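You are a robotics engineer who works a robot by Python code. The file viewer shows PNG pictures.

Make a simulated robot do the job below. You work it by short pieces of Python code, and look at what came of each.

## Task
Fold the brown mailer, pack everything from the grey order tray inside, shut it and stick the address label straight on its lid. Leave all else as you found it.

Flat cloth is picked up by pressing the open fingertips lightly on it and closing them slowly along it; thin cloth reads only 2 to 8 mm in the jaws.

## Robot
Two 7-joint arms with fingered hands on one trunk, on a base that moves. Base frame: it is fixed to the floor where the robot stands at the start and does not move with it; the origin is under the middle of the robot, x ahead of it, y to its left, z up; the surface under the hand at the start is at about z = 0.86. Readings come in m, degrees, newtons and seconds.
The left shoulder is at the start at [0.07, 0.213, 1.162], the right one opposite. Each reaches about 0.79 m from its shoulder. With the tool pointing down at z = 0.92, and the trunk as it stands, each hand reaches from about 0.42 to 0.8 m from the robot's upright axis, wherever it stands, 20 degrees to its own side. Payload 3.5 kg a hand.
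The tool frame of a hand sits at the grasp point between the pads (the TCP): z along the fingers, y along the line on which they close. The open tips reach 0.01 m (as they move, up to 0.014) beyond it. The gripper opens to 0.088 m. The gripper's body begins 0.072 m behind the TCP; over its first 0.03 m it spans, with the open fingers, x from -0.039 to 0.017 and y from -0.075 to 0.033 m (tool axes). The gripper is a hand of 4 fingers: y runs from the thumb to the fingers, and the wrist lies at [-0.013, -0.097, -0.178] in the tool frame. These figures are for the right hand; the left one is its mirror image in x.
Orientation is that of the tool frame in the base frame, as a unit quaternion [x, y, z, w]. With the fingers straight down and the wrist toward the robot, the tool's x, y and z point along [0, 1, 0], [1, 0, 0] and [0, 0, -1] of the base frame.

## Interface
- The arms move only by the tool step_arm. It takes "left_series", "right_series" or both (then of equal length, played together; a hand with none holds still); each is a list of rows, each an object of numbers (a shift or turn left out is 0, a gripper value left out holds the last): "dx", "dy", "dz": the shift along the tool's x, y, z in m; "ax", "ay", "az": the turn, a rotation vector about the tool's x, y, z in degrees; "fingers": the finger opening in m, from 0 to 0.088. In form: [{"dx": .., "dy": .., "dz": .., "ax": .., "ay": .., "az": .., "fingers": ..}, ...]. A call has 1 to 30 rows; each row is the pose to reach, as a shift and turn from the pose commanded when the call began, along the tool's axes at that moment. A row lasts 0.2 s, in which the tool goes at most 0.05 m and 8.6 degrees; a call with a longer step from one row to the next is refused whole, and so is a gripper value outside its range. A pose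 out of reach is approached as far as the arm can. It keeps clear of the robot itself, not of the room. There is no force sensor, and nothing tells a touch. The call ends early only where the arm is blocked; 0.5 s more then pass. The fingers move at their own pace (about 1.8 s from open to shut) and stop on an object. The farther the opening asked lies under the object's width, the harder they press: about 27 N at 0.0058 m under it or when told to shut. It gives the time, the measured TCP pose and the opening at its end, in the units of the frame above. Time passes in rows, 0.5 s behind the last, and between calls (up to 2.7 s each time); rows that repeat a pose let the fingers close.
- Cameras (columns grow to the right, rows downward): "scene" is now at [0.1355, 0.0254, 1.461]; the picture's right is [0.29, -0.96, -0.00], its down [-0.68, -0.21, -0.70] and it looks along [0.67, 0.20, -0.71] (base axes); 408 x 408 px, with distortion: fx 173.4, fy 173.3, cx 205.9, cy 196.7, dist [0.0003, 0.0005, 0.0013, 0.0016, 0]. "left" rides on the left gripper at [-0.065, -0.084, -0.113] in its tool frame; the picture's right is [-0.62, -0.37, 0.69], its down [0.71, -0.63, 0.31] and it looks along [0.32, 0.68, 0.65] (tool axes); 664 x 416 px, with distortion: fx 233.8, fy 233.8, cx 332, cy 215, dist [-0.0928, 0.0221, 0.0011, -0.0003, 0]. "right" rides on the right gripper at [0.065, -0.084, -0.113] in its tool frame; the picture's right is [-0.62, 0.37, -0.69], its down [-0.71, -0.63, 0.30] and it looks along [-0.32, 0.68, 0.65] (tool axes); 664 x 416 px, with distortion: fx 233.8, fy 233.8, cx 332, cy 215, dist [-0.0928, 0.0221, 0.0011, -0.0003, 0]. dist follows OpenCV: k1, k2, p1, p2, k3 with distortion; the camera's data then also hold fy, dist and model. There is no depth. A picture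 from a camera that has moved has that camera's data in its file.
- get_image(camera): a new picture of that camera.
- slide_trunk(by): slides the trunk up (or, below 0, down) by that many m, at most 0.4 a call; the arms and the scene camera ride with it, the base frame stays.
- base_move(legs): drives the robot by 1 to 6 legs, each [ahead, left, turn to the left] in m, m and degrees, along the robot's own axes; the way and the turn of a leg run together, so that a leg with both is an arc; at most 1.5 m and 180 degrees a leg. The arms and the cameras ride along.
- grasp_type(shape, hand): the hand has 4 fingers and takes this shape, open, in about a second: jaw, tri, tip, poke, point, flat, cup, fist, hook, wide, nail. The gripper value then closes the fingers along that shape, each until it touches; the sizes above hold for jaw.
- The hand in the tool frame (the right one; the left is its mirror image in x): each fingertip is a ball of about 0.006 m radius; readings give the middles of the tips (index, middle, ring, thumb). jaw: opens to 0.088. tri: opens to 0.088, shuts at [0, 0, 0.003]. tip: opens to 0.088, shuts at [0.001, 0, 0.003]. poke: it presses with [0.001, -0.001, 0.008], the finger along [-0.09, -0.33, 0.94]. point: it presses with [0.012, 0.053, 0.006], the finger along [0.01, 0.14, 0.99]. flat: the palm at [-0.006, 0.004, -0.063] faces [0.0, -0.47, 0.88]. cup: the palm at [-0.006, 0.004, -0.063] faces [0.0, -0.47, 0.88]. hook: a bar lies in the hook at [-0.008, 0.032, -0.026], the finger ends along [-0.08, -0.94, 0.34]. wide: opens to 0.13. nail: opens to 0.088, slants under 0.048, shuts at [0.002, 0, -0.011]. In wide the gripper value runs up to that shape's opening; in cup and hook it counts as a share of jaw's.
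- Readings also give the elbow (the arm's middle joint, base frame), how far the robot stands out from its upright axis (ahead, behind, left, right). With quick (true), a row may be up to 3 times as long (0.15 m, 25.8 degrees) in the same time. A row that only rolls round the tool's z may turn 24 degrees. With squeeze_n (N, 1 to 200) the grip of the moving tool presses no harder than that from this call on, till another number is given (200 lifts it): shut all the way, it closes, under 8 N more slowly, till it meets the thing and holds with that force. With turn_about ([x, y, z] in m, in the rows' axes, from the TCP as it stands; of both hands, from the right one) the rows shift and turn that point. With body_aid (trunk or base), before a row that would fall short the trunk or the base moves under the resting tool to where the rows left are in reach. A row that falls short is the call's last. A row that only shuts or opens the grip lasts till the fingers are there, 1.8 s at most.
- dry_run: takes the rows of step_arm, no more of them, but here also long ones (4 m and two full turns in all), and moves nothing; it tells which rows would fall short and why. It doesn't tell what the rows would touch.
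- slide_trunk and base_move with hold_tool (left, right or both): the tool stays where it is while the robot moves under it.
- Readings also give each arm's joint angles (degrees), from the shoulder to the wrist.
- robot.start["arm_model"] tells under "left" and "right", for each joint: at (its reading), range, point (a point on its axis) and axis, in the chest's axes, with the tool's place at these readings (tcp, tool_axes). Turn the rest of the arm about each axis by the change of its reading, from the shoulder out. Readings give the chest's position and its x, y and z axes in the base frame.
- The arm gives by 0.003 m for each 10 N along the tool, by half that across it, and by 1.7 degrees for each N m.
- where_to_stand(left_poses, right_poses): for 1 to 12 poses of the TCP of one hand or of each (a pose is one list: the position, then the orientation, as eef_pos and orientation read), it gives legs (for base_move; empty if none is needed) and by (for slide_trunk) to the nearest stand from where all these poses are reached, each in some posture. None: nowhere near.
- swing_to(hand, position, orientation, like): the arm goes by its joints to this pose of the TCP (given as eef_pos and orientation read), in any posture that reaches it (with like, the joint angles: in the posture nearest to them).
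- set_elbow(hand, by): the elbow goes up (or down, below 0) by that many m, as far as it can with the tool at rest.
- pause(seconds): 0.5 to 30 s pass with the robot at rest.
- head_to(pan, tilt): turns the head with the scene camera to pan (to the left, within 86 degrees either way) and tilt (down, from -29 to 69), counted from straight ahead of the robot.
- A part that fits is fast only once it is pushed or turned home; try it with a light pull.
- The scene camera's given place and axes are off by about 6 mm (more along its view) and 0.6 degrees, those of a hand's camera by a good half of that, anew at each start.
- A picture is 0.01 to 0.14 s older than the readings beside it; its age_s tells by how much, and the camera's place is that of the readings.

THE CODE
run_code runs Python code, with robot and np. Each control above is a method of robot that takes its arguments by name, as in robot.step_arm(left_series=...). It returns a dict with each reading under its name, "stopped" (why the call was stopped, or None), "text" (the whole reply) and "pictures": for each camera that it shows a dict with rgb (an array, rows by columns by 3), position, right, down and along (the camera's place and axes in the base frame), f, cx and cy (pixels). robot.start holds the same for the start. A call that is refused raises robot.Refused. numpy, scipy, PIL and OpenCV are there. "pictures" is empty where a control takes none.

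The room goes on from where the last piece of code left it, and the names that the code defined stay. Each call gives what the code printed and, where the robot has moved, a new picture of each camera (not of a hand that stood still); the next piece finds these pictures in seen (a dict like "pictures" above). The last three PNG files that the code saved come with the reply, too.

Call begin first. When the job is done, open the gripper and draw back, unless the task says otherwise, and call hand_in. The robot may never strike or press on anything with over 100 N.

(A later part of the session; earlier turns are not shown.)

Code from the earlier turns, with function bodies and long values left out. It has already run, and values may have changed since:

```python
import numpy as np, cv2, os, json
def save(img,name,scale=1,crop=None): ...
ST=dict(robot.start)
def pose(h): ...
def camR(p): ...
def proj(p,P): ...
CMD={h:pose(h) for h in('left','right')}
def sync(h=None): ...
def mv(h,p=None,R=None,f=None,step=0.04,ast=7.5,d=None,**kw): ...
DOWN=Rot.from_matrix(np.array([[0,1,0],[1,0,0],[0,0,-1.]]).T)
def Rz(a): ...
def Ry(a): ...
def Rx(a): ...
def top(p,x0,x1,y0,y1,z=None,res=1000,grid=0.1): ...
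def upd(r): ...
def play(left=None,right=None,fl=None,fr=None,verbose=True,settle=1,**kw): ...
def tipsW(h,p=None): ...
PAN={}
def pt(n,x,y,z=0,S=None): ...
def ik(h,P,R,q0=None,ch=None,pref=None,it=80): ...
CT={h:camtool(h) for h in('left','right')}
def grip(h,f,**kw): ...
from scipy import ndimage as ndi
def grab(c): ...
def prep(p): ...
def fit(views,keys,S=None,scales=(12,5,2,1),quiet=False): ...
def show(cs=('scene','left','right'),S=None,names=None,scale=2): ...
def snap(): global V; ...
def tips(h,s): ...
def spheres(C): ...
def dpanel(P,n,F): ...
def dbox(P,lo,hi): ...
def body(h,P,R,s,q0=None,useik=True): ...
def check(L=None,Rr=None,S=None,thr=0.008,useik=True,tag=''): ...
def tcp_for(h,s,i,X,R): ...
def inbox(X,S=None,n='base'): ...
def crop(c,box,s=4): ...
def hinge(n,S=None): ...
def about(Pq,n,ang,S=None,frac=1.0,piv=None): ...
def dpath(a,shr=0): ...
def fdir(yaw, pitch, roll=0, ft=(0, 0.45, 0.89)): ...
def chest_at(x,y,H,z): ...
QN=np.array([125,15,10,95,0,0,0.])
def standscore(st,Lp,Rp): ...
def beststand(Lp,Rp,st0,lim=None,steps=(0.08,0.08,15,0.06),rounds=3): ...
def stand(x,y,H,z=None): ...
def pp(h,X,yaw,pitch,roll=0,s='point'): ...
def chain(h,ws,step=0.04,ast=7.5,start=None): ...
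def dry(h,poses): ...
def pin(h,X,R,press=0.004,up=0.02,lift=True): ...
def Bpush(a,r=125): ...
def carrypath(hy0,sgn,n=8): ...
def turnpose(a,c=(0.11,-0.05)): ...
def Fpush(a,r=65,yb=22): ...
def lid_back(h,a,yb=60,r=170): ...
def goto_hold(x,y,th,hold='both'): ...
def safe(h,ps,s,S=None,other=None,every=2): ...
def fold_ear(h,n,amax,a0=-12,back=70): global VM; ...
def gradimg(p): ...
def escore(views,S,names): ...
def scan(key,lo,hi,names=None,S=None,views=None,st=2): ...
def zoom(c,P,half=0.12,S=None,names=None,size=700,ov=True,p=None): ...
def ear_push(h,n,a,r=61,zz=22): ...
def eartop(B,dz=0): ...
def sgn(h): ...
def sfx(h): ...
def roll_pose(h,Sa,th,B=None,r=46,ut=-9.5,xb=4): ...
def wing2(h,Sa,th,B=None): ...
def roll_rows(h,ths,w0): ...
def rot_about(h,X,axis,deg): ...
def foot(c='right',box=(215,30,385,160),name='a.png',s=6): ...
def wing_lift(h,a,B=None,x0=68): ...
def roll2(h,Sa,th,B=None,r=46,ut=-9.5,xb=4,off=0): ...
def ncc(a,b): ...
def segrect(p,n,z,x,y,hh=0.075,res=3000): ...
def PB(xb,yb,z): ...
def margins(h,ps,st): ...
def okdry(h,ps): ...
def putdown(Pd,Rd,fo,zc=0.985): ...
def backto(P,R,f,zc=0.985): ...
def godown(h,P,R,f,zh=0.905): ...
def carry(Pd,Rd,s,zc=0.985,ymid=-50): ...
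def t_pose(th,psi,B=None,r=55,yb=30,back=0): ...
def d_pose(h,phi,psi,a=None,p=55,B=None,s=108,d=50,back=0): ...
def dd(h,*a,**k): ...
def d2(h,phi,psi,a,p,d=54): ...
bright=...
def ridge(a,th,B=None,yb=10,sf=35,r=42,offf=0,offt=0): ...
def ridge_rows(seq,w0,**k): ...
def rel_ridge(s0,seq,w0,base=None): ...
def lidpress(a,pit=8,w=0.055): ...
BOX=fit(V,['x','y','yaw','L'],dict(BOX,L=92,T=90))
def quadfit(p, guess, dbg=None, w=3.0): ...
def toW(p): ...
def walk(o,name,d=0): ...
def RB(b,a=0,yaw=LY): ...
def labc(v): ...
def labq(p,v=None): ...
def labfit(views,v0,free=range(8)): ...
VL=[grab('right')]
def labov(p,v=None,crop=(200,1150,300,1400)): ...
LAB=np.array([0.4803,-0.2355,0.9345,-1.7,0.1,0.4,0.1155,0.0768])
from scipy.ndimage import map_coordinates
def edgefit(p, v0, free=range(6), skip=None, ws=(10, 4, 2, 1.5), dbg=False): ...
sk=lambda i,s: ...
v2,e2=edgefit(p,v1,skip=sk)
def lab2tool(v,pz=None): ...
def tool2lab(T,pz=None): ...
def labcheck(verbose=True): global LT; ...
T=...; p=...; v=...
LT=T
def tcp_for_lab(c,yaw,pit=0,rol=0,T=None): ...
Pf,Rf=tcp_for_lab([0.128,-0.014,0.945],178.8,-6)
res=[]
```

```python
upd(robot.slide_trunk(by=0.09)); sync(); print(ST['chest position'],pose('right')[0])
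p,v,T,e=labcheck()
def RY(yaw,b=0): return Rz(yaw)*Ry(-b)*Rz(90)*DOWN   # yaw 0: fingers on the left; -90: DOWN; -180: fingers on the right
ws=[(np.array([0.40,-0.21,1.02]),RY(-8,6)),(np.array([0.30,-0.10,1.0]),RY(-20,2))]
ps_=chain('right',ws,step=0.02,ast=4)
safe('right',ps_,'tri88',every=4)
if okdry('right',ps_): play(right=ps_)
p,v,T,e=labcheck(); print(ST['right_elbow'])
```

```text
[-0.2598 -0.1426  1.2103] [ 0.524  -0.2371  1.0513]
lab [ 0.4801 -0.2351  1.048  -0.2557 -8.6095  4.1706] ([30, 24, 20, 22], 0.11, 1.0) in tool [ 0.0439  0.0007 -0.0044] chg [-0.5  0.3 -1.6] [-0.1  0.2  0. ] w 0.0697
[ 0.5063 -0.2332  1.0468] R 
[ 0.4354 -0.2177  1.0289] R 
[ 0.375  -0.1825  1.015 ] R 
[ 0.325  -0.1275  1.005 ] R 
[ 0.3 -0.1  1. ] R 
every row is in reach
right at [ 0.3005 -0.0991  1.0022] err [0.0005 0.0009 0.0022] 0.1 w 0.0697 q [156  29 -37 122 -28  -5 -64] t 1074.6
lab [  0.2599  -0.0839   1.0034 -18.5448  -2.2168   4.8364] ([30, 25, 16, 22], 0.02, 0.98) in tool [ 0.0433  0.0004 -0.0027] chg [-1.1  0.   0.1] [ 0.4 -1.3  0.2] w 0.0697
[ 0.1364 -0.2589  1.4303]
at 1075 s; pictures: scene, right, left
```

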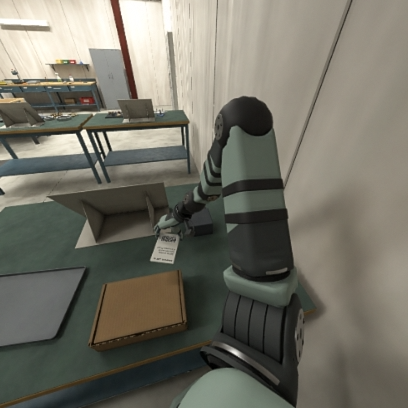

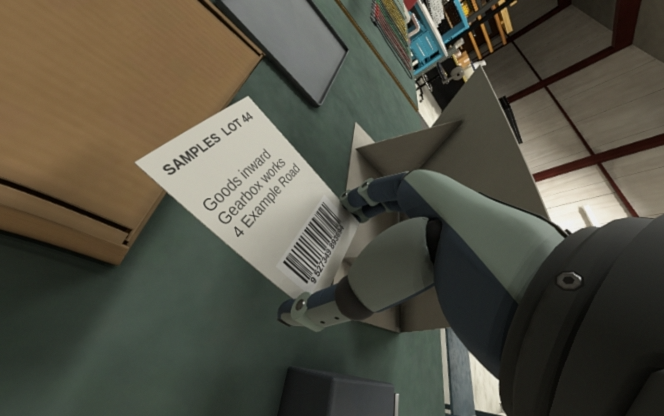

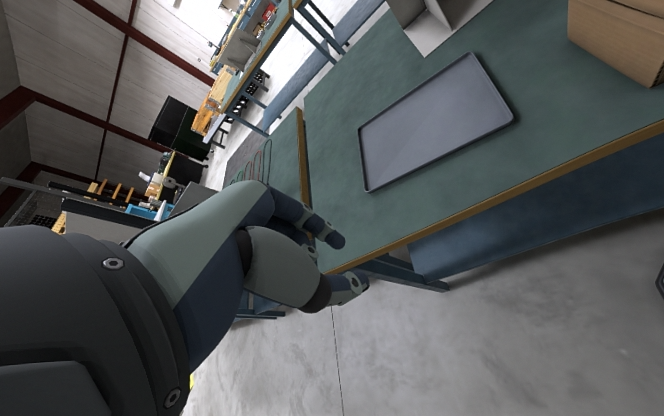

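```python
upd(robot.head_to(pan=-25,tilt=45))
goto_hold(-0.35,-0.02,15,'right'); print(pose('right')[0],ST['right_elbow'],ST['right_joint angles'])
p,v,T,e=labcheck()
ws=[(np.array([0.19,-0.05,1.0]),RY(-85,2))]
ps_=chain('right',ws,step=0.02,ast=4)
safe('right',ps_,'tri88',every=6)
if okdry('right',ps_): play(right=ps_)
p,v,T,e=labcheck(); print(ST['right_elbow'])
```

```text
base [np.float64(-0.3537), np.float64(-0.0253), 14.8] None [] [0.657, 0.265, 0.426, 0.405] 1084.1
[ 0.3    -0.102   1.0014] [ 0.0351 -0.242   1.34  ] [123.6, 19.3, -2.4, 73.4, -30.9, -31.0, -54.1]
lab [  0.2595  -0.0858   1.0023 -19.0868  -2.9296   4.2438] ([30, 25, 14, 22], 0.06, 1.0) in tool [ 0.0436  0.0012 -0.0025] chg [-0.8  0.8  0.3] [-0.1 -2.1 -0.1] w 0.0676
[ 0.2935 -0.0989  1.0013] R 
[ 0.2547 -0.0806  1.0008] R 
[ 0.2159 -0.0622  1.0003] R 
[ 0.19 -0.05  1.  ] R 
every row is in reach
right at [ 0.1907 -0.0479  0.9995] err [ 0.0007  0.0021 -0.0005] 0.3 w 0.0676 q [143  -6  12 117  17   9  19] t 1088.5
lab [  0.1877  -0.0048   0.9993 -83.5489  -3.9379   4.2303] ([30, 25, 20, 22], 0.01, 1.0) in tool [ 0.0431  0.0008 -0.0015] chg [-1.3  0.4  1.3] [-0.1 -2.9  0.4] w 0.0676
[-0.0491 -0.1261  1.4281]
at 1089 s; pictures: scene, right, left
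```

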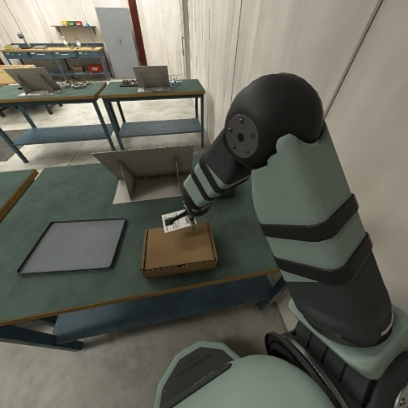

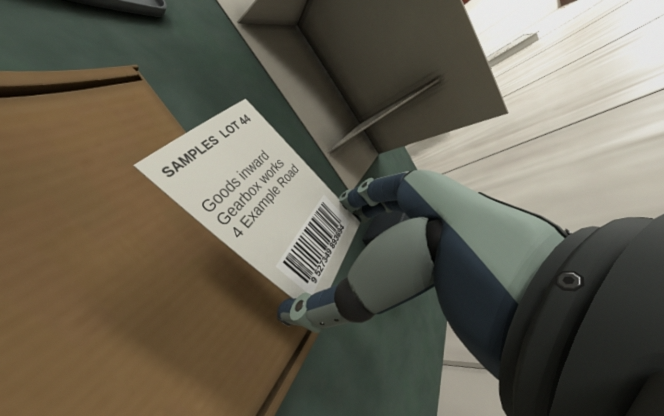

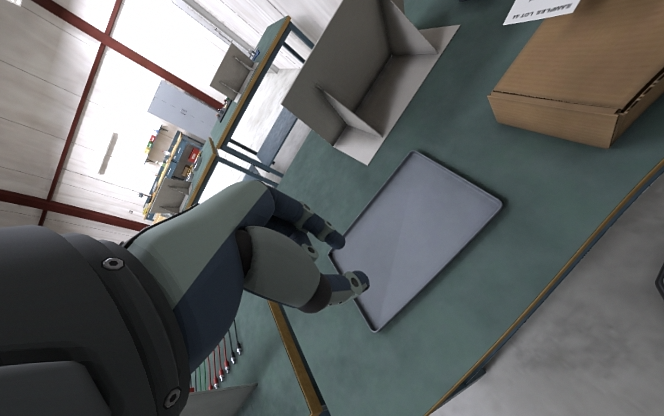

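```python
LT=T
goto_hold(-0.37,0.33,9,'right'); print(pose('right')[0],ST['right_elbow'],ST['right_joint angles'])
p,v,T,e=labcheck()
Pf,Rf=tcp_for_lab([0.128,-0.014,0.995],178.8,-6,T=T)
ps_=chain('right',[(Pf,Rf)],step=0.02,ast=4)
safe('right',ps_,'tri88',every=6)
if okdry('right',ps_): play(right=ps_,settle=2)
p,v,T,e=labcheck(); print(ST['right_elbow'])
print(BOX)
```

```text
base [np.float64(-0.3697), np.float64(0.3359), 9.0] None [] [0.559, 0.265, 0.425, 0.524] 1097.4
[ 0.1921 -0.0508  0.9987] [-0.0939 -0.0164  1.4017] [148.8, 34.2, -27.0, 102.8, -10.3, -2.9, -37.5]
lab [  0.1879  -0.0085   0.9977 -82.7655  -5.3336   4.5995] ([30, 25, 20, 22], 0.0, 1.0) in tool [ 0.0425 -0.0007 -0.0004] chg [-0.6 -1.5  1.1] [ 0.5 -1.6  1.1] w 0.069
[ 0.1879 -0.0493  0.9986] R 
[ 0.1623 -0.0399  0.9981] R 
[ 0.1367 -0.0305  0.9976] R 
[ 0.1111 -0.0211  0.9971] R 
[ 0.0855 -0.0117  0.9966] R 
[ 0.0855 -0.0117  0.9966] R 
every row is in reach
right at [ 0.0851 -0.0119  0.9961] err [-0.0004 -0.0001 -0.0005] 0.3 w 0.0695 q [143  12  -6 116  42 -22  72] t 1102.9
lab [  0.1284  -0.016    0.9946 178.371   -6.2117   0.6431] ([30, 25, 18, 22], 0.03, 1.0) in tool [ 0.0434  0.0013 -0.0008] chg [0.3 0.5 0.7] [ 0.9 -1.7  0.4] w 0.0695
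[-0.0612  0.1061  1.4232]
{'x': 0.12758732357059652, 'y': 0.006110202776149646, 'yaw': 178.84771543944302, 'z': 0.8615, 'rx': 0, 'ry': 0, 'F': 89, 'B': 90, 'eFp': 92, 'eBp': 90, 'Sp': 90, 'Rp': 90, 'Ip': 90, 'eFm': 91, 'eBm': 92, 'Sm': 90, 'Rm': 90, 'Im': 90, 'L': 91, 'Dp': 89, 'Dm': 89, 'T': 90}
at 1103 s; pictures: scene, right, left
```

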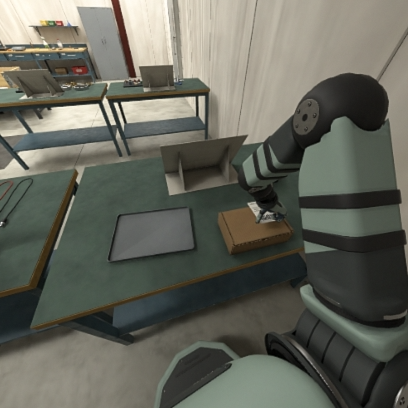

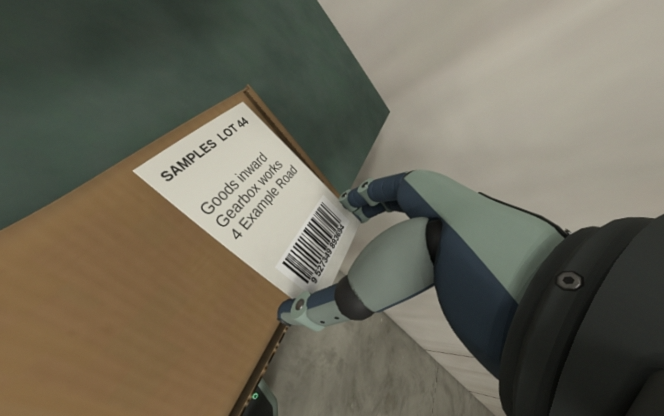

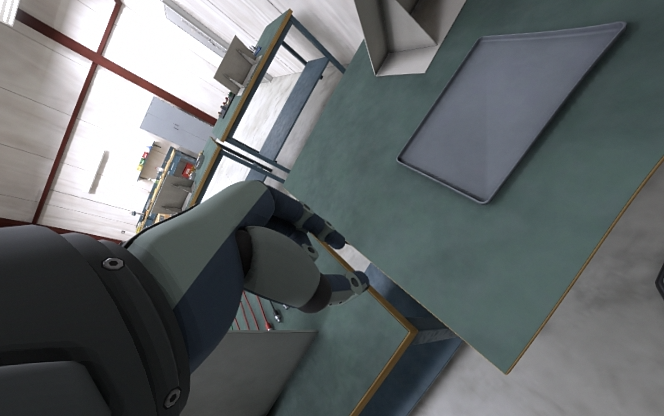

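```python
LT=T
def lineX(p,x0,ys,z,sign,w=0.012,ch=lambda im:im[...,0]-im[...,1]):
    # edge running along Y near X=x0; sign=+1: value falls toward +X
    im=ch(p['rgb'].astype(float)); out=[]
    for y in ys:
        xs=np.linspace(x0-w,x0+w,121); uv=proj(p,np.c_[xs,np.full(121,y),np.full(121,z)])
        if not np.isfinite(uv).all() or uv.min()<1 or uv[:,0].max()>im.shape[1]-2 or uv[:,1].max()>im.shape[0]-2: continue
        val=ndi.gaussian_filter1d(map_coordinates(im,[uv[:,1],uv[:,0]],order=1),3); dv=-sign*np.gradient(val); out.append((y,xs[dv.argmax()]))
    o=np.array(out); k=np.ones(len(o),bool)
    for _ in range(4):
        c=np.polyfit(o[k,0],o[k,1],1); e=np.abs(o[:,1]-np.polyval(c,o[:,0])); k=e<=max(np.percentile(e,75),2e-4)
    return round(float(c[1]),4),round(float(-np.degrees(np.arctan(c[0]))),2),round(float(np.median(e)),5),len(o)
print('rear',lineX(p,0.208,np.linspace(-0.10,0.10,50),0.938,1))
pr_=p
im=top(p,0.02,0.24,-0.15,0.16,0.937,3500,0.02)
for P_ in labc(v): cv2.circle(im,(int((0.16-P_[1])*3500),int((0.24-P_[0])*3500)),4,(255,0,0),-1)
save(bright(im),'t.png')
print(np.array([pt('L',x,y,0.0) for x in(-0.1135,0.1135) for y in (0,0.155)]).round(4) if 'L' in PAN else list(PAN))
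```

```text
rear (0.2067, -1.18, 5e-05, 37)
[[0.3614 0.0014 0.9392]
 [0.3614 0.0013 0.9392]
 [0.3616 0.0014 0.9392]
 [0.3616 0.0012 0.9392]]
at 1103 s; pictures: t.png
```

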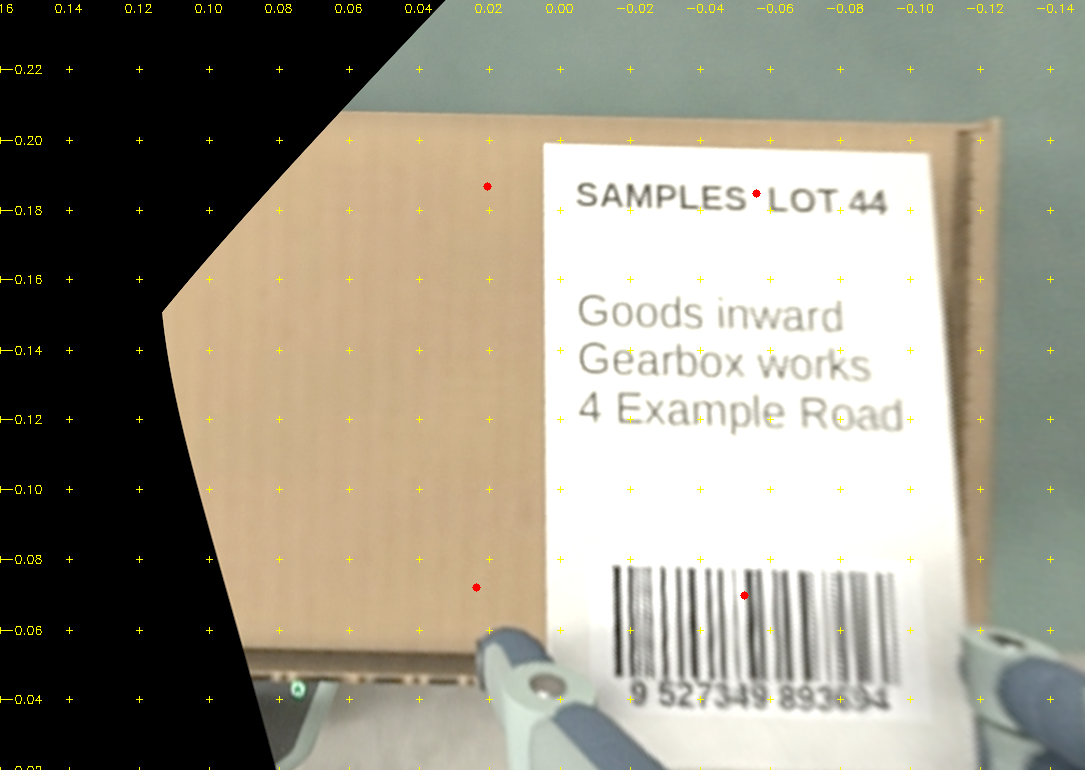

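```python
TGT=np.array([0.129,-0.016]); TYAW=178.82
Pf,Rf=tcp_for_lab([*TGT,0.9445+0.013],TYAW,-7,0)
tp=np.array(ST['right_fingertips']); print(Pf+Rf.apply(tp))
mv('right',Pf,Rf,step=0.015,settle=2)
p,v,T,e=labcheck(); LT=T
print(labc(v).round(4)); print(tipsW('right').round(4))
print('rear',lineX(p,0.208,np.linspace(-0.10,0.10,50),0.938,1))
im=top(p,0.02,0.24,-0.15,0.12,0.937,3500,0.02)
for P_ in labc(v): cv2.circle(im,(int((0.12-P_[1])*3500),int((0.24-P_[0])*3500)),4,(255,0,0),-1)
save(bright(im),'t.png')
```

```text
[[ 0.09   -0.0539  0.9524]
 [ 0.0752 -0.0497  0.9534]
 [ 0.0676 -0.0107  1.0127]
 [ 0.0881  0.0284  0.96  ]]
right at [ 0.0843 -0.0136  0.9581] err [-0.0014 -0.0015 -0.0015] 0.6 w 0.0695 q [136  14  -6 114  40 -18  74] t 1104.6
lab [  0.1275  -0.0147   0.9572 178.9372  -6.7428   0.0149] ([30, 25, 20, 22], 0.02, 1.0) in tool [ 0.0432 -0.0014 -0.0016] chg [-0.2 -2.6 -0.7] [-0.5  0.  -0. ] w 0.0695
[[ 0.1842 -0.0542  0.9504]
 [ 0.1856  0.0226  0.9504]
 [ 0.0709  0.0247  0.9639]
 [ 0.0695 -0.0521  0.964 ]]
[[ 0.0887 -0.0554  0.9513]
 [ 0.0739 -0.0513  0.9521]
 [ 0.0659 -0.0118  1.0111]
 [ 0.0865  0.027   0.9582]]
rear (0.2065, -1.32, 5e-05, 35)
at 1105 s; pictures: scene, right, t.png
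```

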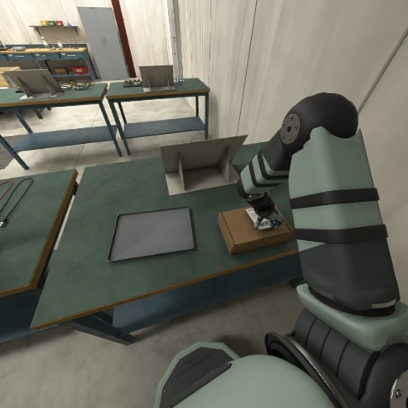

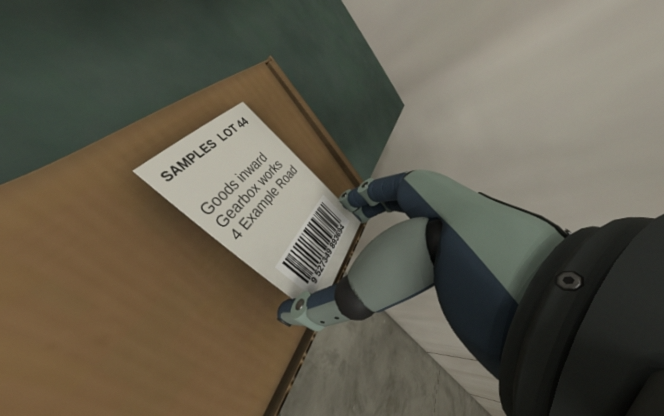

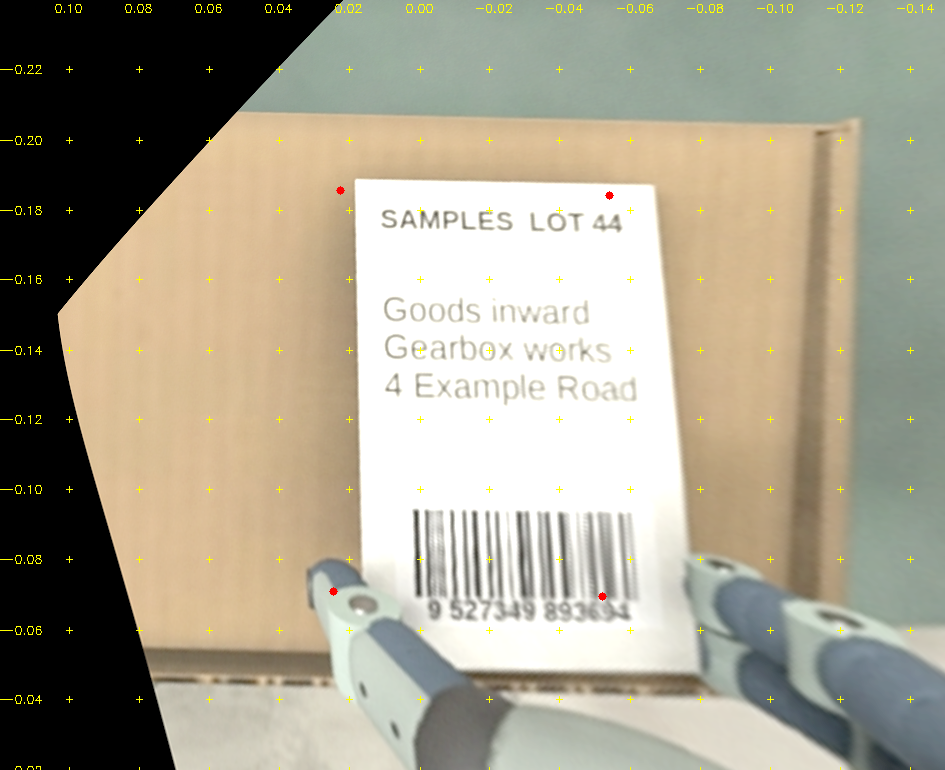

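```python
P_,R_=CMD['right']
R2=Rz(-0.2)*Ry(1.5)*R_
mv('right',P_+[0.0015,-0.0005,-0.005],R2,settle=2); p,v,T,e=labcheck(); print(labc(v).round(4)); print(tipsW('right').round(4))
mv('right',d=[0,0,-0.0045],settle=2); p,v,T,e=labcheck(); print(labc(v).round(4)); print(tipsW('right').round(4))
print('rear',lineX(p,0.208,np.linspace(-0.10,0.10,50),0.938,1))
im=top(p,0.02,0.24,-0.15,0.12,0.937,3500,0.02)
for P_ in labc(v): cv2.circle(im,(int((0.12-P_[1])*3500),int((0.24-P_[0])*3500)),4,(255,0,0),-1)
save(bright(im),'t.png')
```

```text
right at [ 0.0865 -0.0129  0.9549] err [-0.0007 -0.0003  0.0003] 0.3 w 0.0695 q [135  14  -6 112  40 -20  73] t 1105.5
lab [  0.1297  -0.0153   0.9504 178.4174  -8.3914  -0.4358] ([30, 25, 20, 22], 0.01, 1.0) in tool [ 0.0435 -0.0004  0.0007] chg [0.3 1.  2.3] [ 0.2 -0.1  0. ] w 0.0695
[[ 0.1857 -0.0552  0.9417]
 [ 0.1879  0.0215  0.9423]
 [ 0.0737  0.0247  0.9591]
 [ 0.0715 -0.0521  0.9585]]
[[ 0.0902 -0.0547  0.9475]
 [ 0.0755 -0.0504  0.9488]
 [ 0.0696 -0.0116  1.0084]
 [ 0.0891  0.0276  0.9554]]
right at [ 0.0866 -0.0108  0.9502] err [-0.0006  0.0018  0.0001] 0.3 w 0.0672 q [134  14  -6 112  40 -20  73] t 1106.4
lab [  0.1295  -0.0146   0.9456 178.6917  -8.9314  -0.7464] ([30, 25, 20, 22], 0.02, 1.0) in tool [0.0433 0.001  0.0007] chg [0.1 2.4 2.2] [-0.1 -0.6  0.3] w 0.0672
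[[ 0.1856 -0.0543  0.9362]
 [ 0.1875  0.0225  0.9371]
 [ 0.0734  0.0251  0.9551]
 [ 0.0715 -0.0517  0.9541]]
[[ 0.0904 -0.0526  0.9428]
 [ 0.0757 -0.0483  0.9441]
 [ 0.0697 -0.0095  1.0037]
 [ 0.0891  0.0303  0.9511]]
rear (0.2059, -1.32, 5e-05, 34)
at 1106 s; pictures: scene, right, t.png
```

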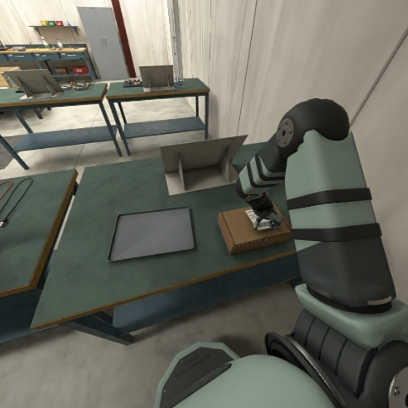

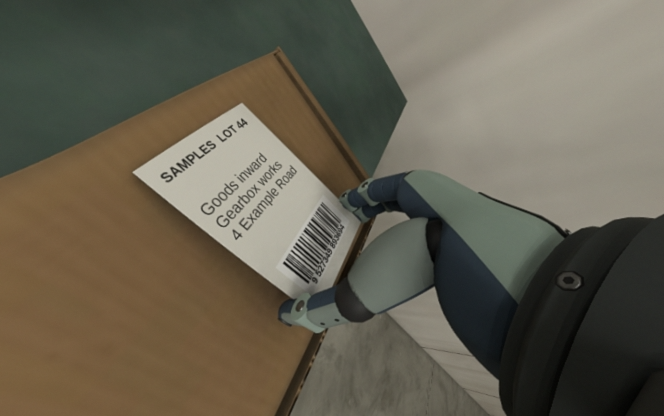

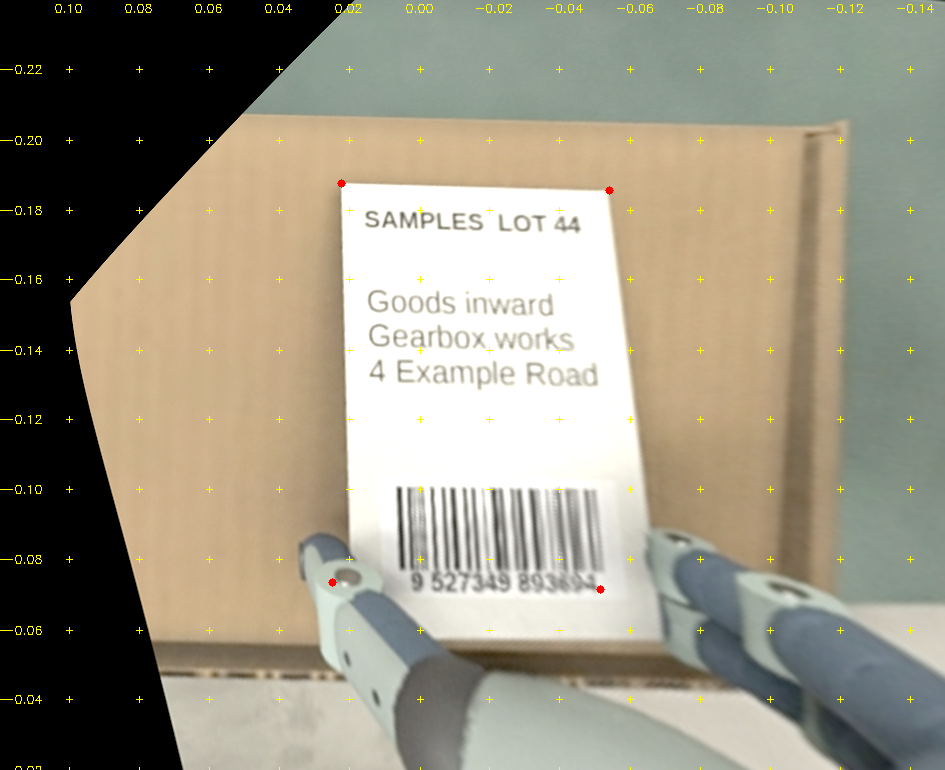

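```python
LT=T
mv('right',d=[0,0,-0.003],settle=2); p,v,T,e=labcheck(); print(labc(v).round(4)); print(tipsW('right').round(4))
print('rear',lineX(p,0.208,np.linspace(-0.10,0.10,50),0.938,1))
save(p['rgb'],'r.png',4,(100,60,420,380))
```

```text
right at [ 0.0869 -0.0124  0.9472] err [-0.0004  0.0003  0.0001] 0.3 w 0.067 q [134  14  -6 112  40 -20  74] t 1107.3
lab [  0.1291  -0.0151   0.946  178.5581  -8.0344  -0.8353] ([30, 25, 20, 22], 0.01, 1.0) in tool [ 0.0423 -0.0003 -0.0024] chg [-1.  -1.3 -3.1] [-0.3  0.8 -0.1] w 0.067
[[ 0.1852 -0.0549  0.9373]
 [ 0.1873  0.0219  0.9385]
 [ 0.073   0.0248  0.9546]
 [ 0.0709 -0.052   0.9535]]
[[ 0.0906 -0.0542  0.9399]
 [ 0.0759 -0.0499  0.9412]
 [ 0.0699 -0.0108  1.0007]
 [ 0.0893  0.0288  0.948 ]]
rear (0.2059, -1.45, 5e-05, 34)
at 1107 s; pictures: scene, r.png
```

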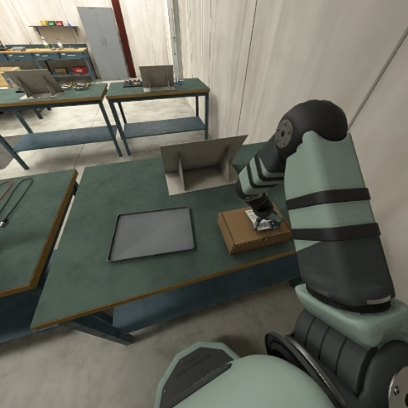

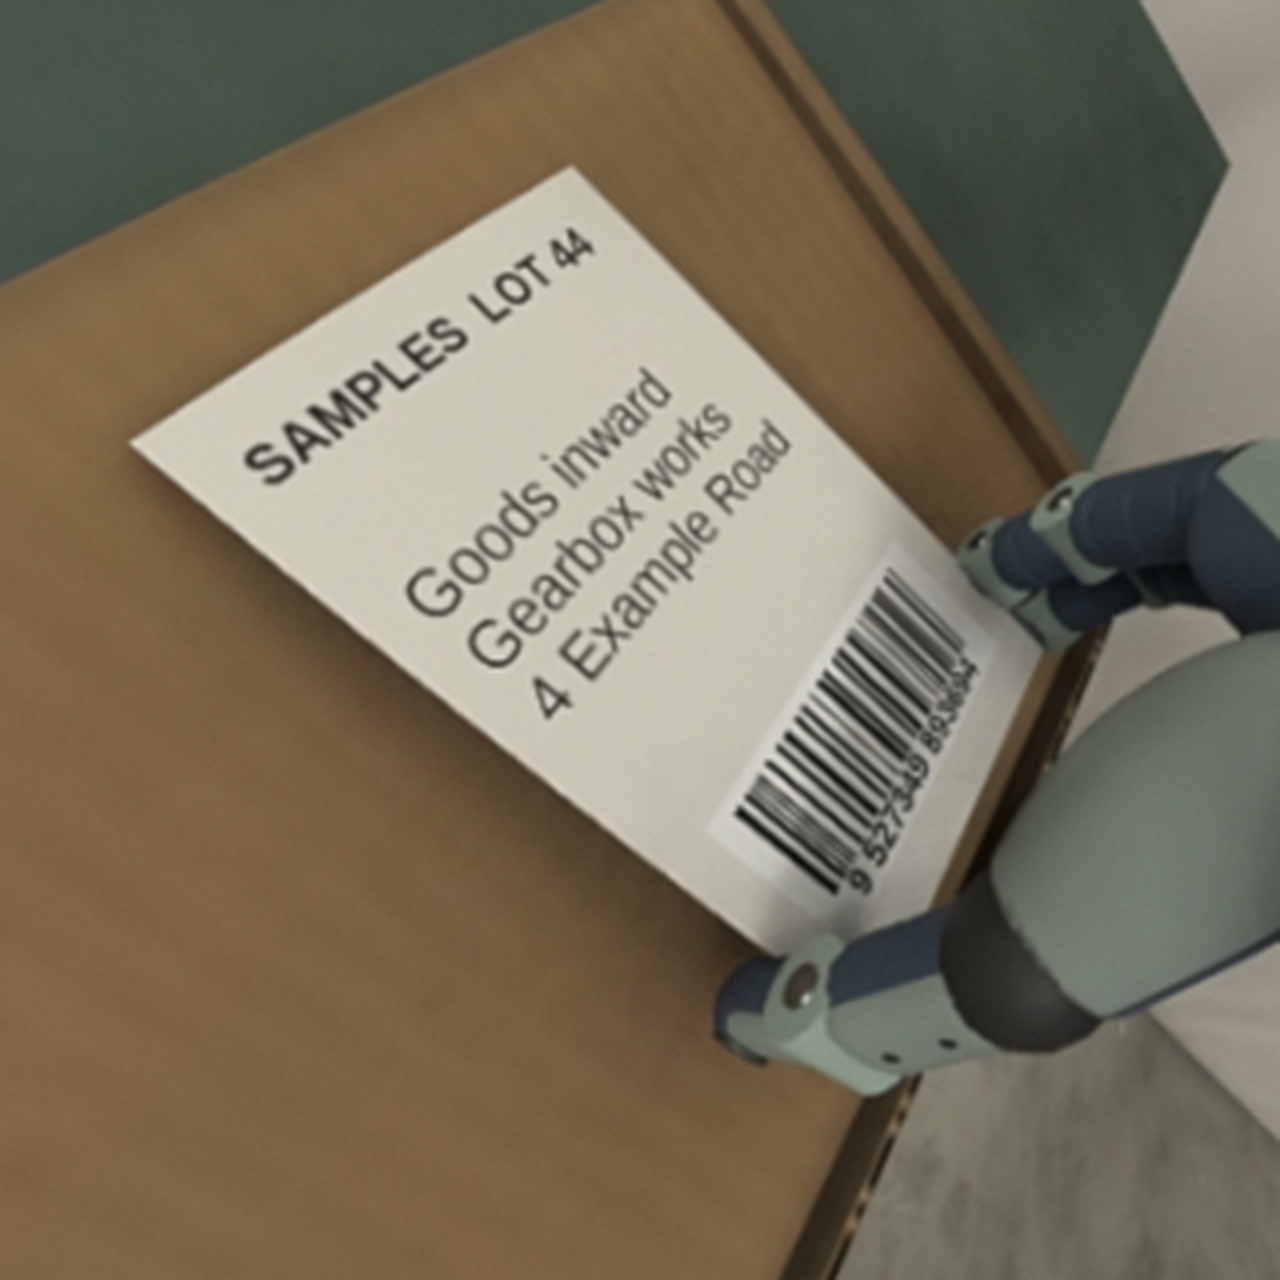

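```python
mv('right',d=[0,0,0.0008],settle=1)
grip('right',0.088,squeeze_n=200); print(ST['right_fingertips'])
p=grab('right'); v0=np.array([0.129,-0.015,0.937,178.6,1.0,0,*LAB[6:]])
v,e=edgefit(p,v0,skip=sk); print(v.round(4),e); print(labc(v).round(4))
print('rear',lineX(p,0.208,np.linspace(-0.10,0.10,50),0.938,1))
save(p['rgb'],'r.png',4,(100,60,420,380))
save(bright(top(p,0.02,0.24,-0.15,0.12,0.937,3500,0.02)),'t.png')
```

```text
right at [ 0.087  -0.0119  0.9474] err [-0.0002  0.0007 -0.0005] 0.2 w 0.067 q [134  14  -6 112  40 -20  74] t 1107.7
right at [ 0.087  -0.012   0.9476] err [-0.0002  0.0007 -0.0003] 0.4 w 0.081 q [134  14  -6 112  40 -20  74] t 1113.1
[[0.0068, 0.0479, 0.0032], [-0.0072, 0.0497, 0.0043], [-0.0213, -0.006, -0.0475], [0.0008, -0.0511, 0.0005]]
[  0.1265  -0.0101   0.9355 174.3811   1.8361   0.2881   0.1155   0.0768] ([30, 25, 20, 22], 0.01, 1.0)
[[ 0.1802 -0.054   0.9375]
 [ 0.1877  0.0225  0.9371]
 [ 0.0729  0.0338  0.9334]
 [ 0.0653 -0.0427  0.9338]]
rear (0.206, -1.43, 6e-05, 34)
at 1113 s; pictures: scene, right, r.png, t.png
```

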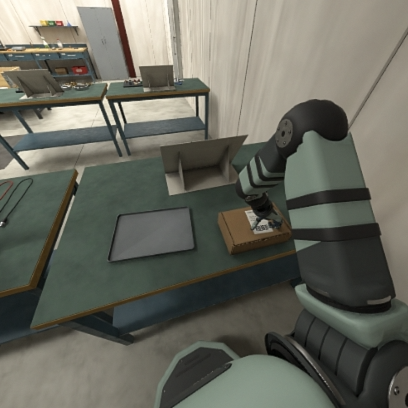

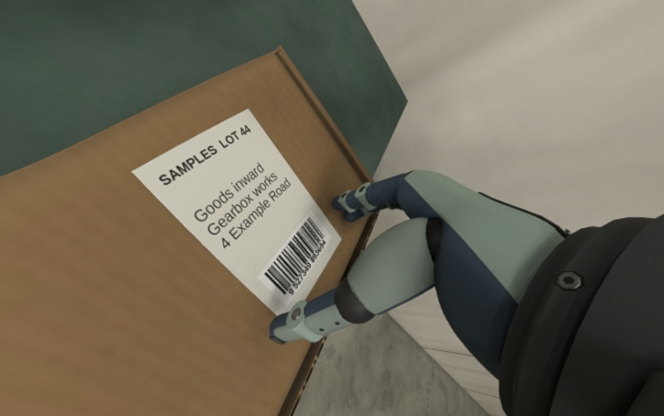

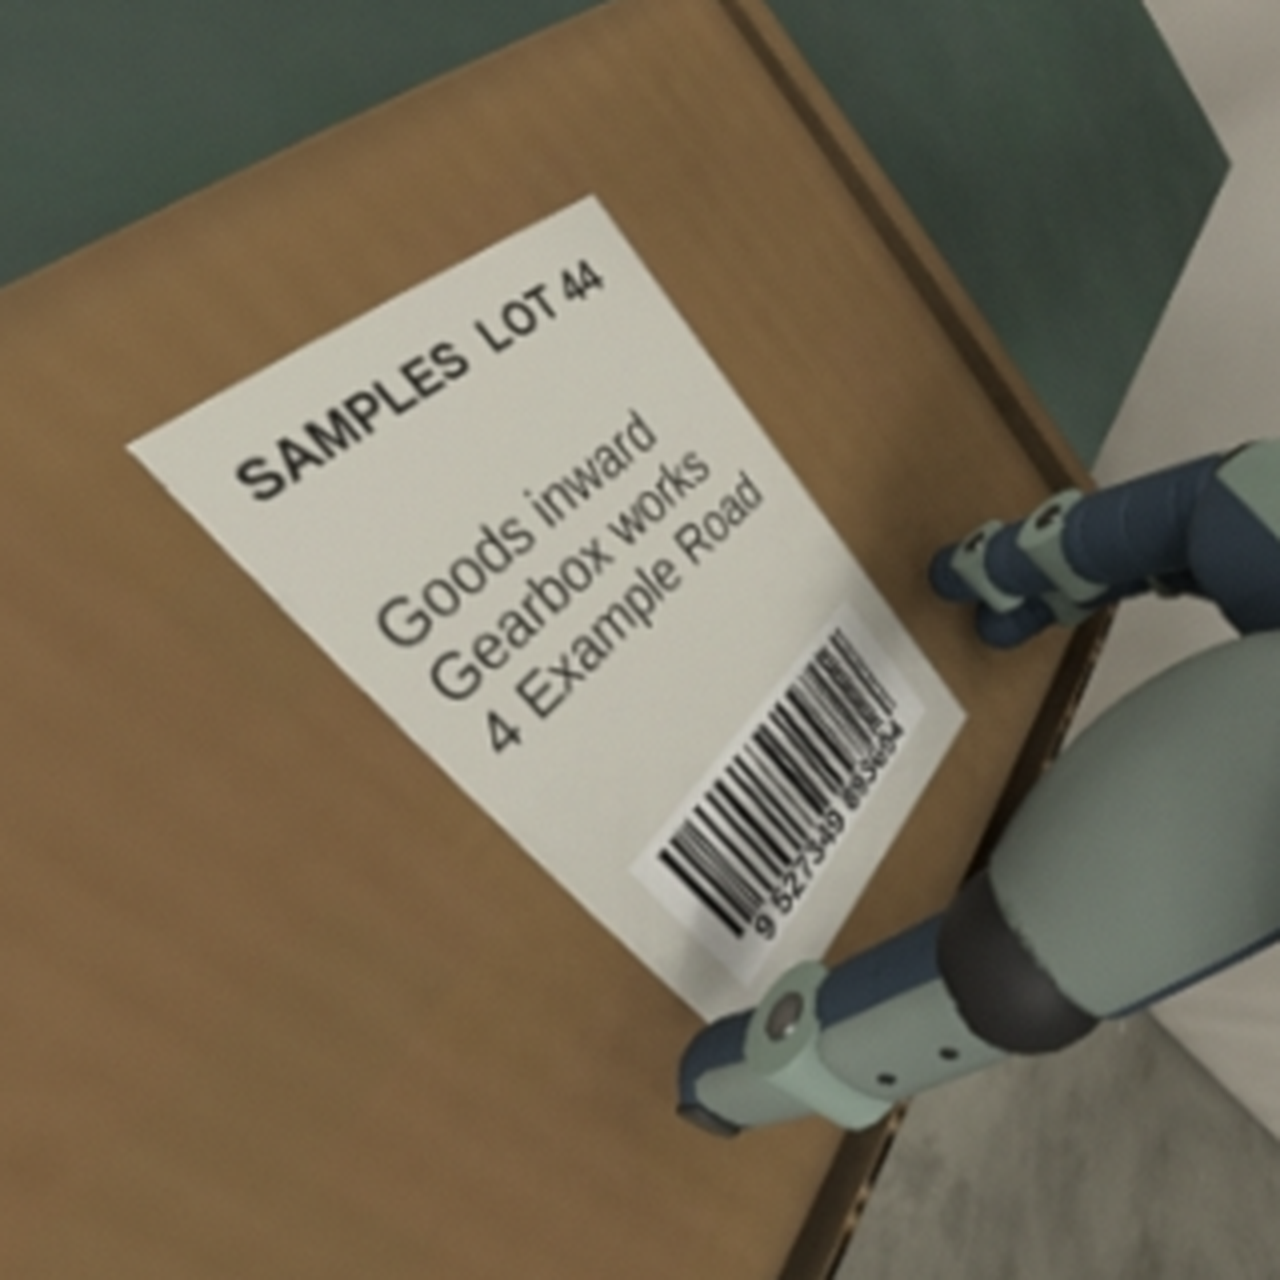

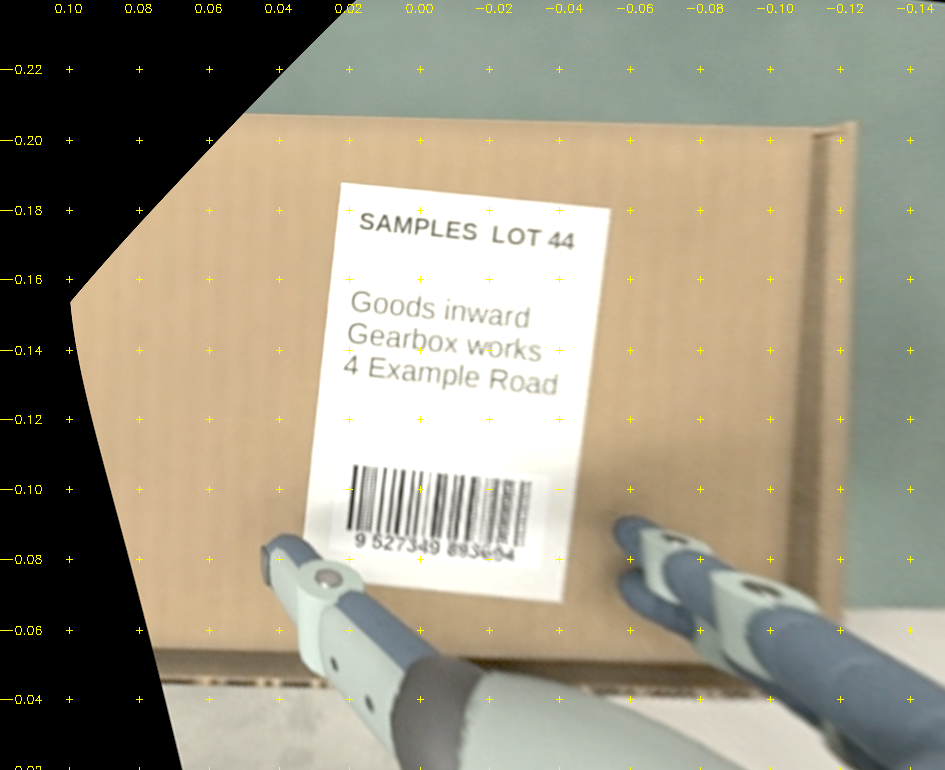

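```python
LV=v.copy()
def labnow(skip=sk,show=False):
    global LV
    p=grab('right'); v,e=edgefit(p,LV,skip=skip,ws=(12,5,2,1.5)); LV=v
    rr=lineX(p,0.207,np.linspace(-0.10,0.10,50),0.938,1)
    print('label',v[:6].round(4),e,'rear',rr,'REL %.2f'%((v[3]-180-rr[1]+180)%360-180))
    return p
mv('right',d=[0,0,0.012],settle=1)
tt=np.array(ST['right_fingertips'][3])
Rn=Rz(-1.4)*Rx(-5)*RY(-180,0)
print((Rn.apply(np.array(ST['right_fingertips']))).round(4))
def thumbto(X,R=None,**kw):
    R=R or CMD['right'][1]; return mv('right',np.array(X)-R.apply(tt),R,**kw)
thumbto([0.084,0.046,0.950],Rn,settle=2); print(tipsW('right').round(4))
p=labnow()
save(p['rgb'],'r.png',4,(100,60,420,380))
```

```text
right at [ 0.086  -0.0123  0.9603] err [-0.0013  0.0004  0.0004] 0.3 w 0.081 q [136  13  -6 113  40 -21  73] t 1116.1
[[ 0.0056 -0.0481  0.001 ]
 [-0.0084 -0.0497  0.    ]
 [-0.021   0.0106  0.0468]
 [ 0.002   0.0508 -0.005 ]]
right at [ 0.0804 -0.0044  0.9555] err [-0.0015  0.0004  0.0005] 0.3 w 0.081 q [132   6  -2 119  46 -12  84] t 1117.2
[[ 0.0862 -0.0525  0.9566]
 [ 0.0721 -0.0541  0.9557]
 [ 0.0594  0.0063  1.0023]
 [ 0.0823  0.0464  0.9504]]
label [  0.1275  -0.01     0.9352 174.5013   1.649    0.3268] ([30, 25, 20, 22], 0.01, 1.0) rear (0.2065, -1.27, 6e-05, 37) REL -4.23
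at 1117 s; pictures: scene, right, r.png
```

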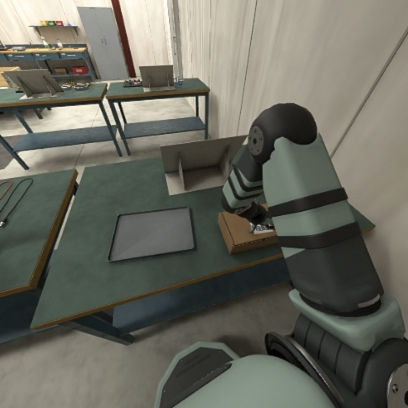

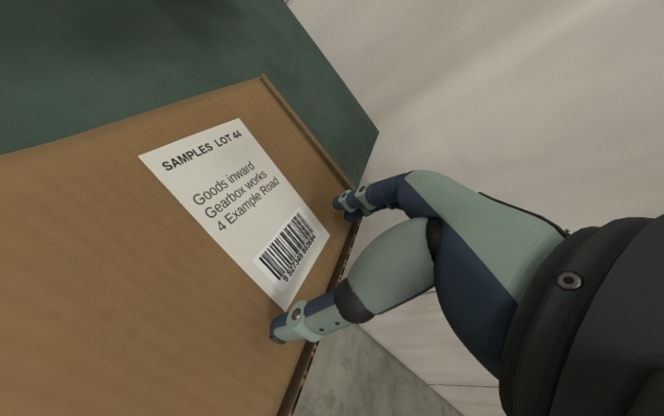

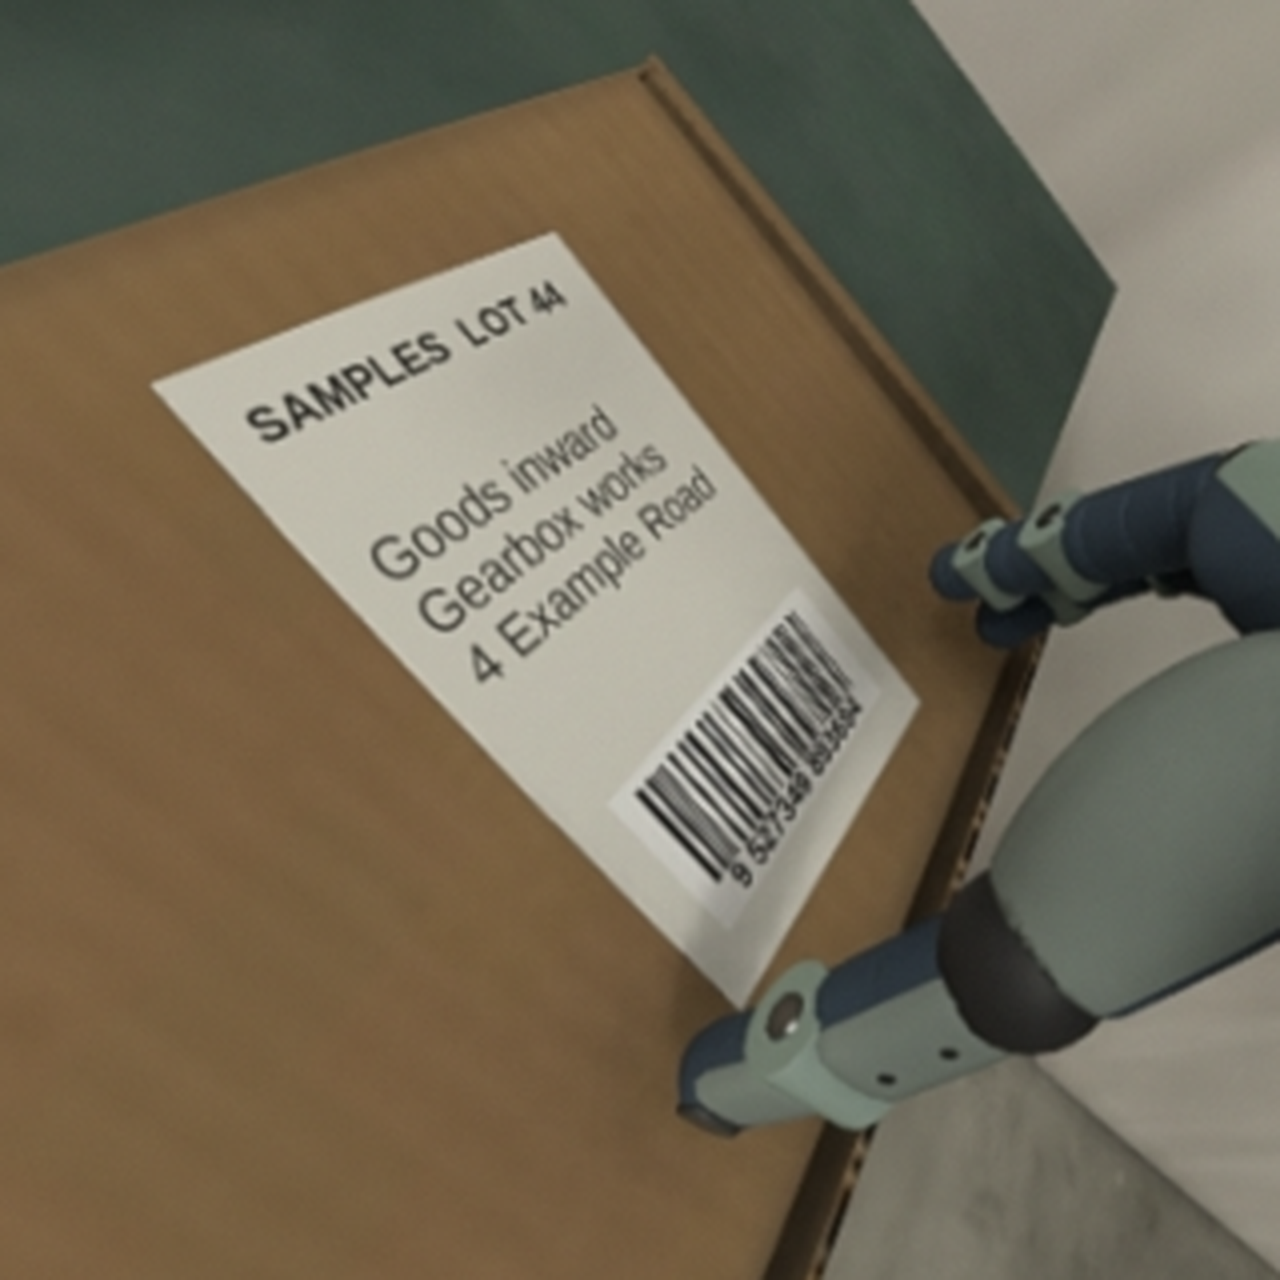

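```python
tc_,Rc_=CT['right']
# thumb position in camera axes
P_,R_=pose('right'); print('check', (P_+R_.apply(tc_)).round(4), p['position'].round(4))
thc=Rc_.inv().apply(tt-tc_)
def thumbrel(p):
    X=p['position']+camR(p)@thc; Rl=Rz(LV[3])*Ry(LV[4])*Rx(LV[5]); return Rl.inv().apply(X-LV[:3])
print(thumbrel(p).round(4), (p['position']+camR(p)@thc).round(4))
mv('right',d=[0.001,-0.002,-0.007],settle=2,verbose=False); p=labnow(); h0=thumbrel(p); print(h0.round(4),CMD['right'][0])
for i in range(5):
    mv('right',d=[0,0,-0.001],settle=2,verbose=False); p=labnow(); h1=thumbrel(p); print(h1.round(4),CMD['right'][0],ST['right_fingertips'][3])
    if h0[2]-h1[2]<0.0004 and h1[2]<0.008: break
    h0=h1
save(p['rgb'],'r.png',4,(100,60,420,380))
```

```text
check [0.146  0.0884 1.0568] [0.145  0.0913 1.0583]
Traceback (most recent call last):
  File "code205", line 4, in <module>
    thc=Rc_.inv().apply(tt-tc_)
        ^^^^^^^
AttributeError: 'numpy.ndarray' object has no attribute 'inv'
at 1117 s; pictures: none, as the robot has not moved
```

```python
print(CT['right'])
offs=[]
for q in VL+[p]:
    Pq,Rq=q['poses']['right']; offs.append(Rq.inv().apply(q['position']-Pq)); print(offs[-1].round(4), (Rq.inv().as_matrix()@camR(q)).round(3).tolist())
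```

```text
(array([ 0.0633, -0.0847, -0.1095]), array([[-0.624 , -0.7103, -0.3258],
       [ 0.3645, -0.6334,  0.6826],
       [-0.6912,  0.3072,  0.6541]]))
[ 0.0627 -0.0865 -0.111 ] [[-0.623, -0.712, -0.325], [0.365, -0.632, 0.684], [-0.692, 0.308, 0.653]]
[ 0.064  -0.0855 -0.1111] [[-0.625, -0.71, -0.326], [0.366, -0.634, 0.681], [-0.69, 0.306, 0.656]]
[ 0.0636 -0.0867 -0.1098] [[-0.625, -0.71, -0.325], [0.365, -0.633, 0.682], [-0.69, 0.308, 0.655]]
[ 0.0637 -0.0853 -0.1093] [[-0.625, -0.71, -0.324], [0.366, -0.633, 0.682], [-0.69, 0.307, 0.656]]
[ 0.0623 -0.0875 -0.1112] [[-0.623, -0.712, -0.325], [0.367, -0.632, 0.683], [-0.691, 0.306, 0.655]]
at 1117 s; pictures: none, as the robot has not moved
```

```python
thc=Rc_.T@(tt-tc_)
def thumbrel(p):
    X=p['position']+camR(p)@thc; Rl=Rz(LV[3])*Ry(LV[4])*Rx(LV[5]); return Rl.inv().apply(X-LV[:3])
print(thumbrel(p).round(4), (p['position']+camR(p)@thc).round(4))
mv('right',d=[0.001,-0.002,-0.007],settle=2,verbose=False); p=labnow(); h0=thumbrel(p); print(h0.round(4),CMD['right'][0])
for i in range(6):
    mv('right',d=[0,0,-0.001],settle=2,verbose=False); p=labnow(); h1=thumbrel(p); print(h1.round(4),CMD['right'][0],ST['right_fingertips'][3])
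    if (h0[2]-h1[2]<0.0004 and h1[2]<0.009) or h1[2]<0.0052: break
    h0=h1
save(p['rgb'],'r.png',4,(100,60,420,380))
```

```text
[ 0.0512 -0.0545  0.0185] [0.0813 0.0494 0.9519]
label [  0.126   -0.0107   0.934  174.4193   1.8725   0.3234] ([30, 25, 20, 22], 0.01, 1.0) rear (0.2044, -1.34, 6e-05, 36) REL -4.24
[ 0.049  -0.0523  0.0117] [ 0.083  -0.0068  0.948 ]
label [  0.1264  -0.0115   0.934  174.3848   1.8748   0.3478] ([30, 25, 20, 22], 0.01, 1.0) rear (0.2048, -1.35, 7e-05, 36) REL -4.27
[ 0.0493 -0.0525  0.0108] [ 0.083  -0.0068  0.947 ] [0.0008, -0.0511, 0.0005]
label [  0.1262  -0.0114   0.9341 174.4129   1.7097   0.3819] ([30, 25, 20, 22], 0.01, 1.0) rear (0.2045, -1.3, 5e-05, 35) REL -4.29
[ 0.0494 -0.0521  0.0093] [ 0.083  -0.0068  0.946 ] [0.0008, -0.0511, 0.0005]
label [  0.1276  -0.0116   0.9345 174.4633   1.804    0.3538] ([30, 25, 20, 22], 0.02, 1.0) rear (0.2062, -1.26, 6e-05, 36) REL -4.28
[ 0.0485 -0.052   0.0084] [ 0.083  -0.0068  0.945 ] [0.0008, -0.0511, 0.0005]
label [  0.127   -0.011    0.9338 174.418    1.6964   0.3069] ([30, 25, 20, 22], 0.02, 1.0) rear (0.2052, -1.34, 5e-05, 36) REL -4.24
[ 0.0494 -0.0529  0.0082] [ 0.083  -0.0068  0.944 ] [0.0, -0.0485, 0.0001]
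at 1130 s; pictures: scene, right, r.png
```

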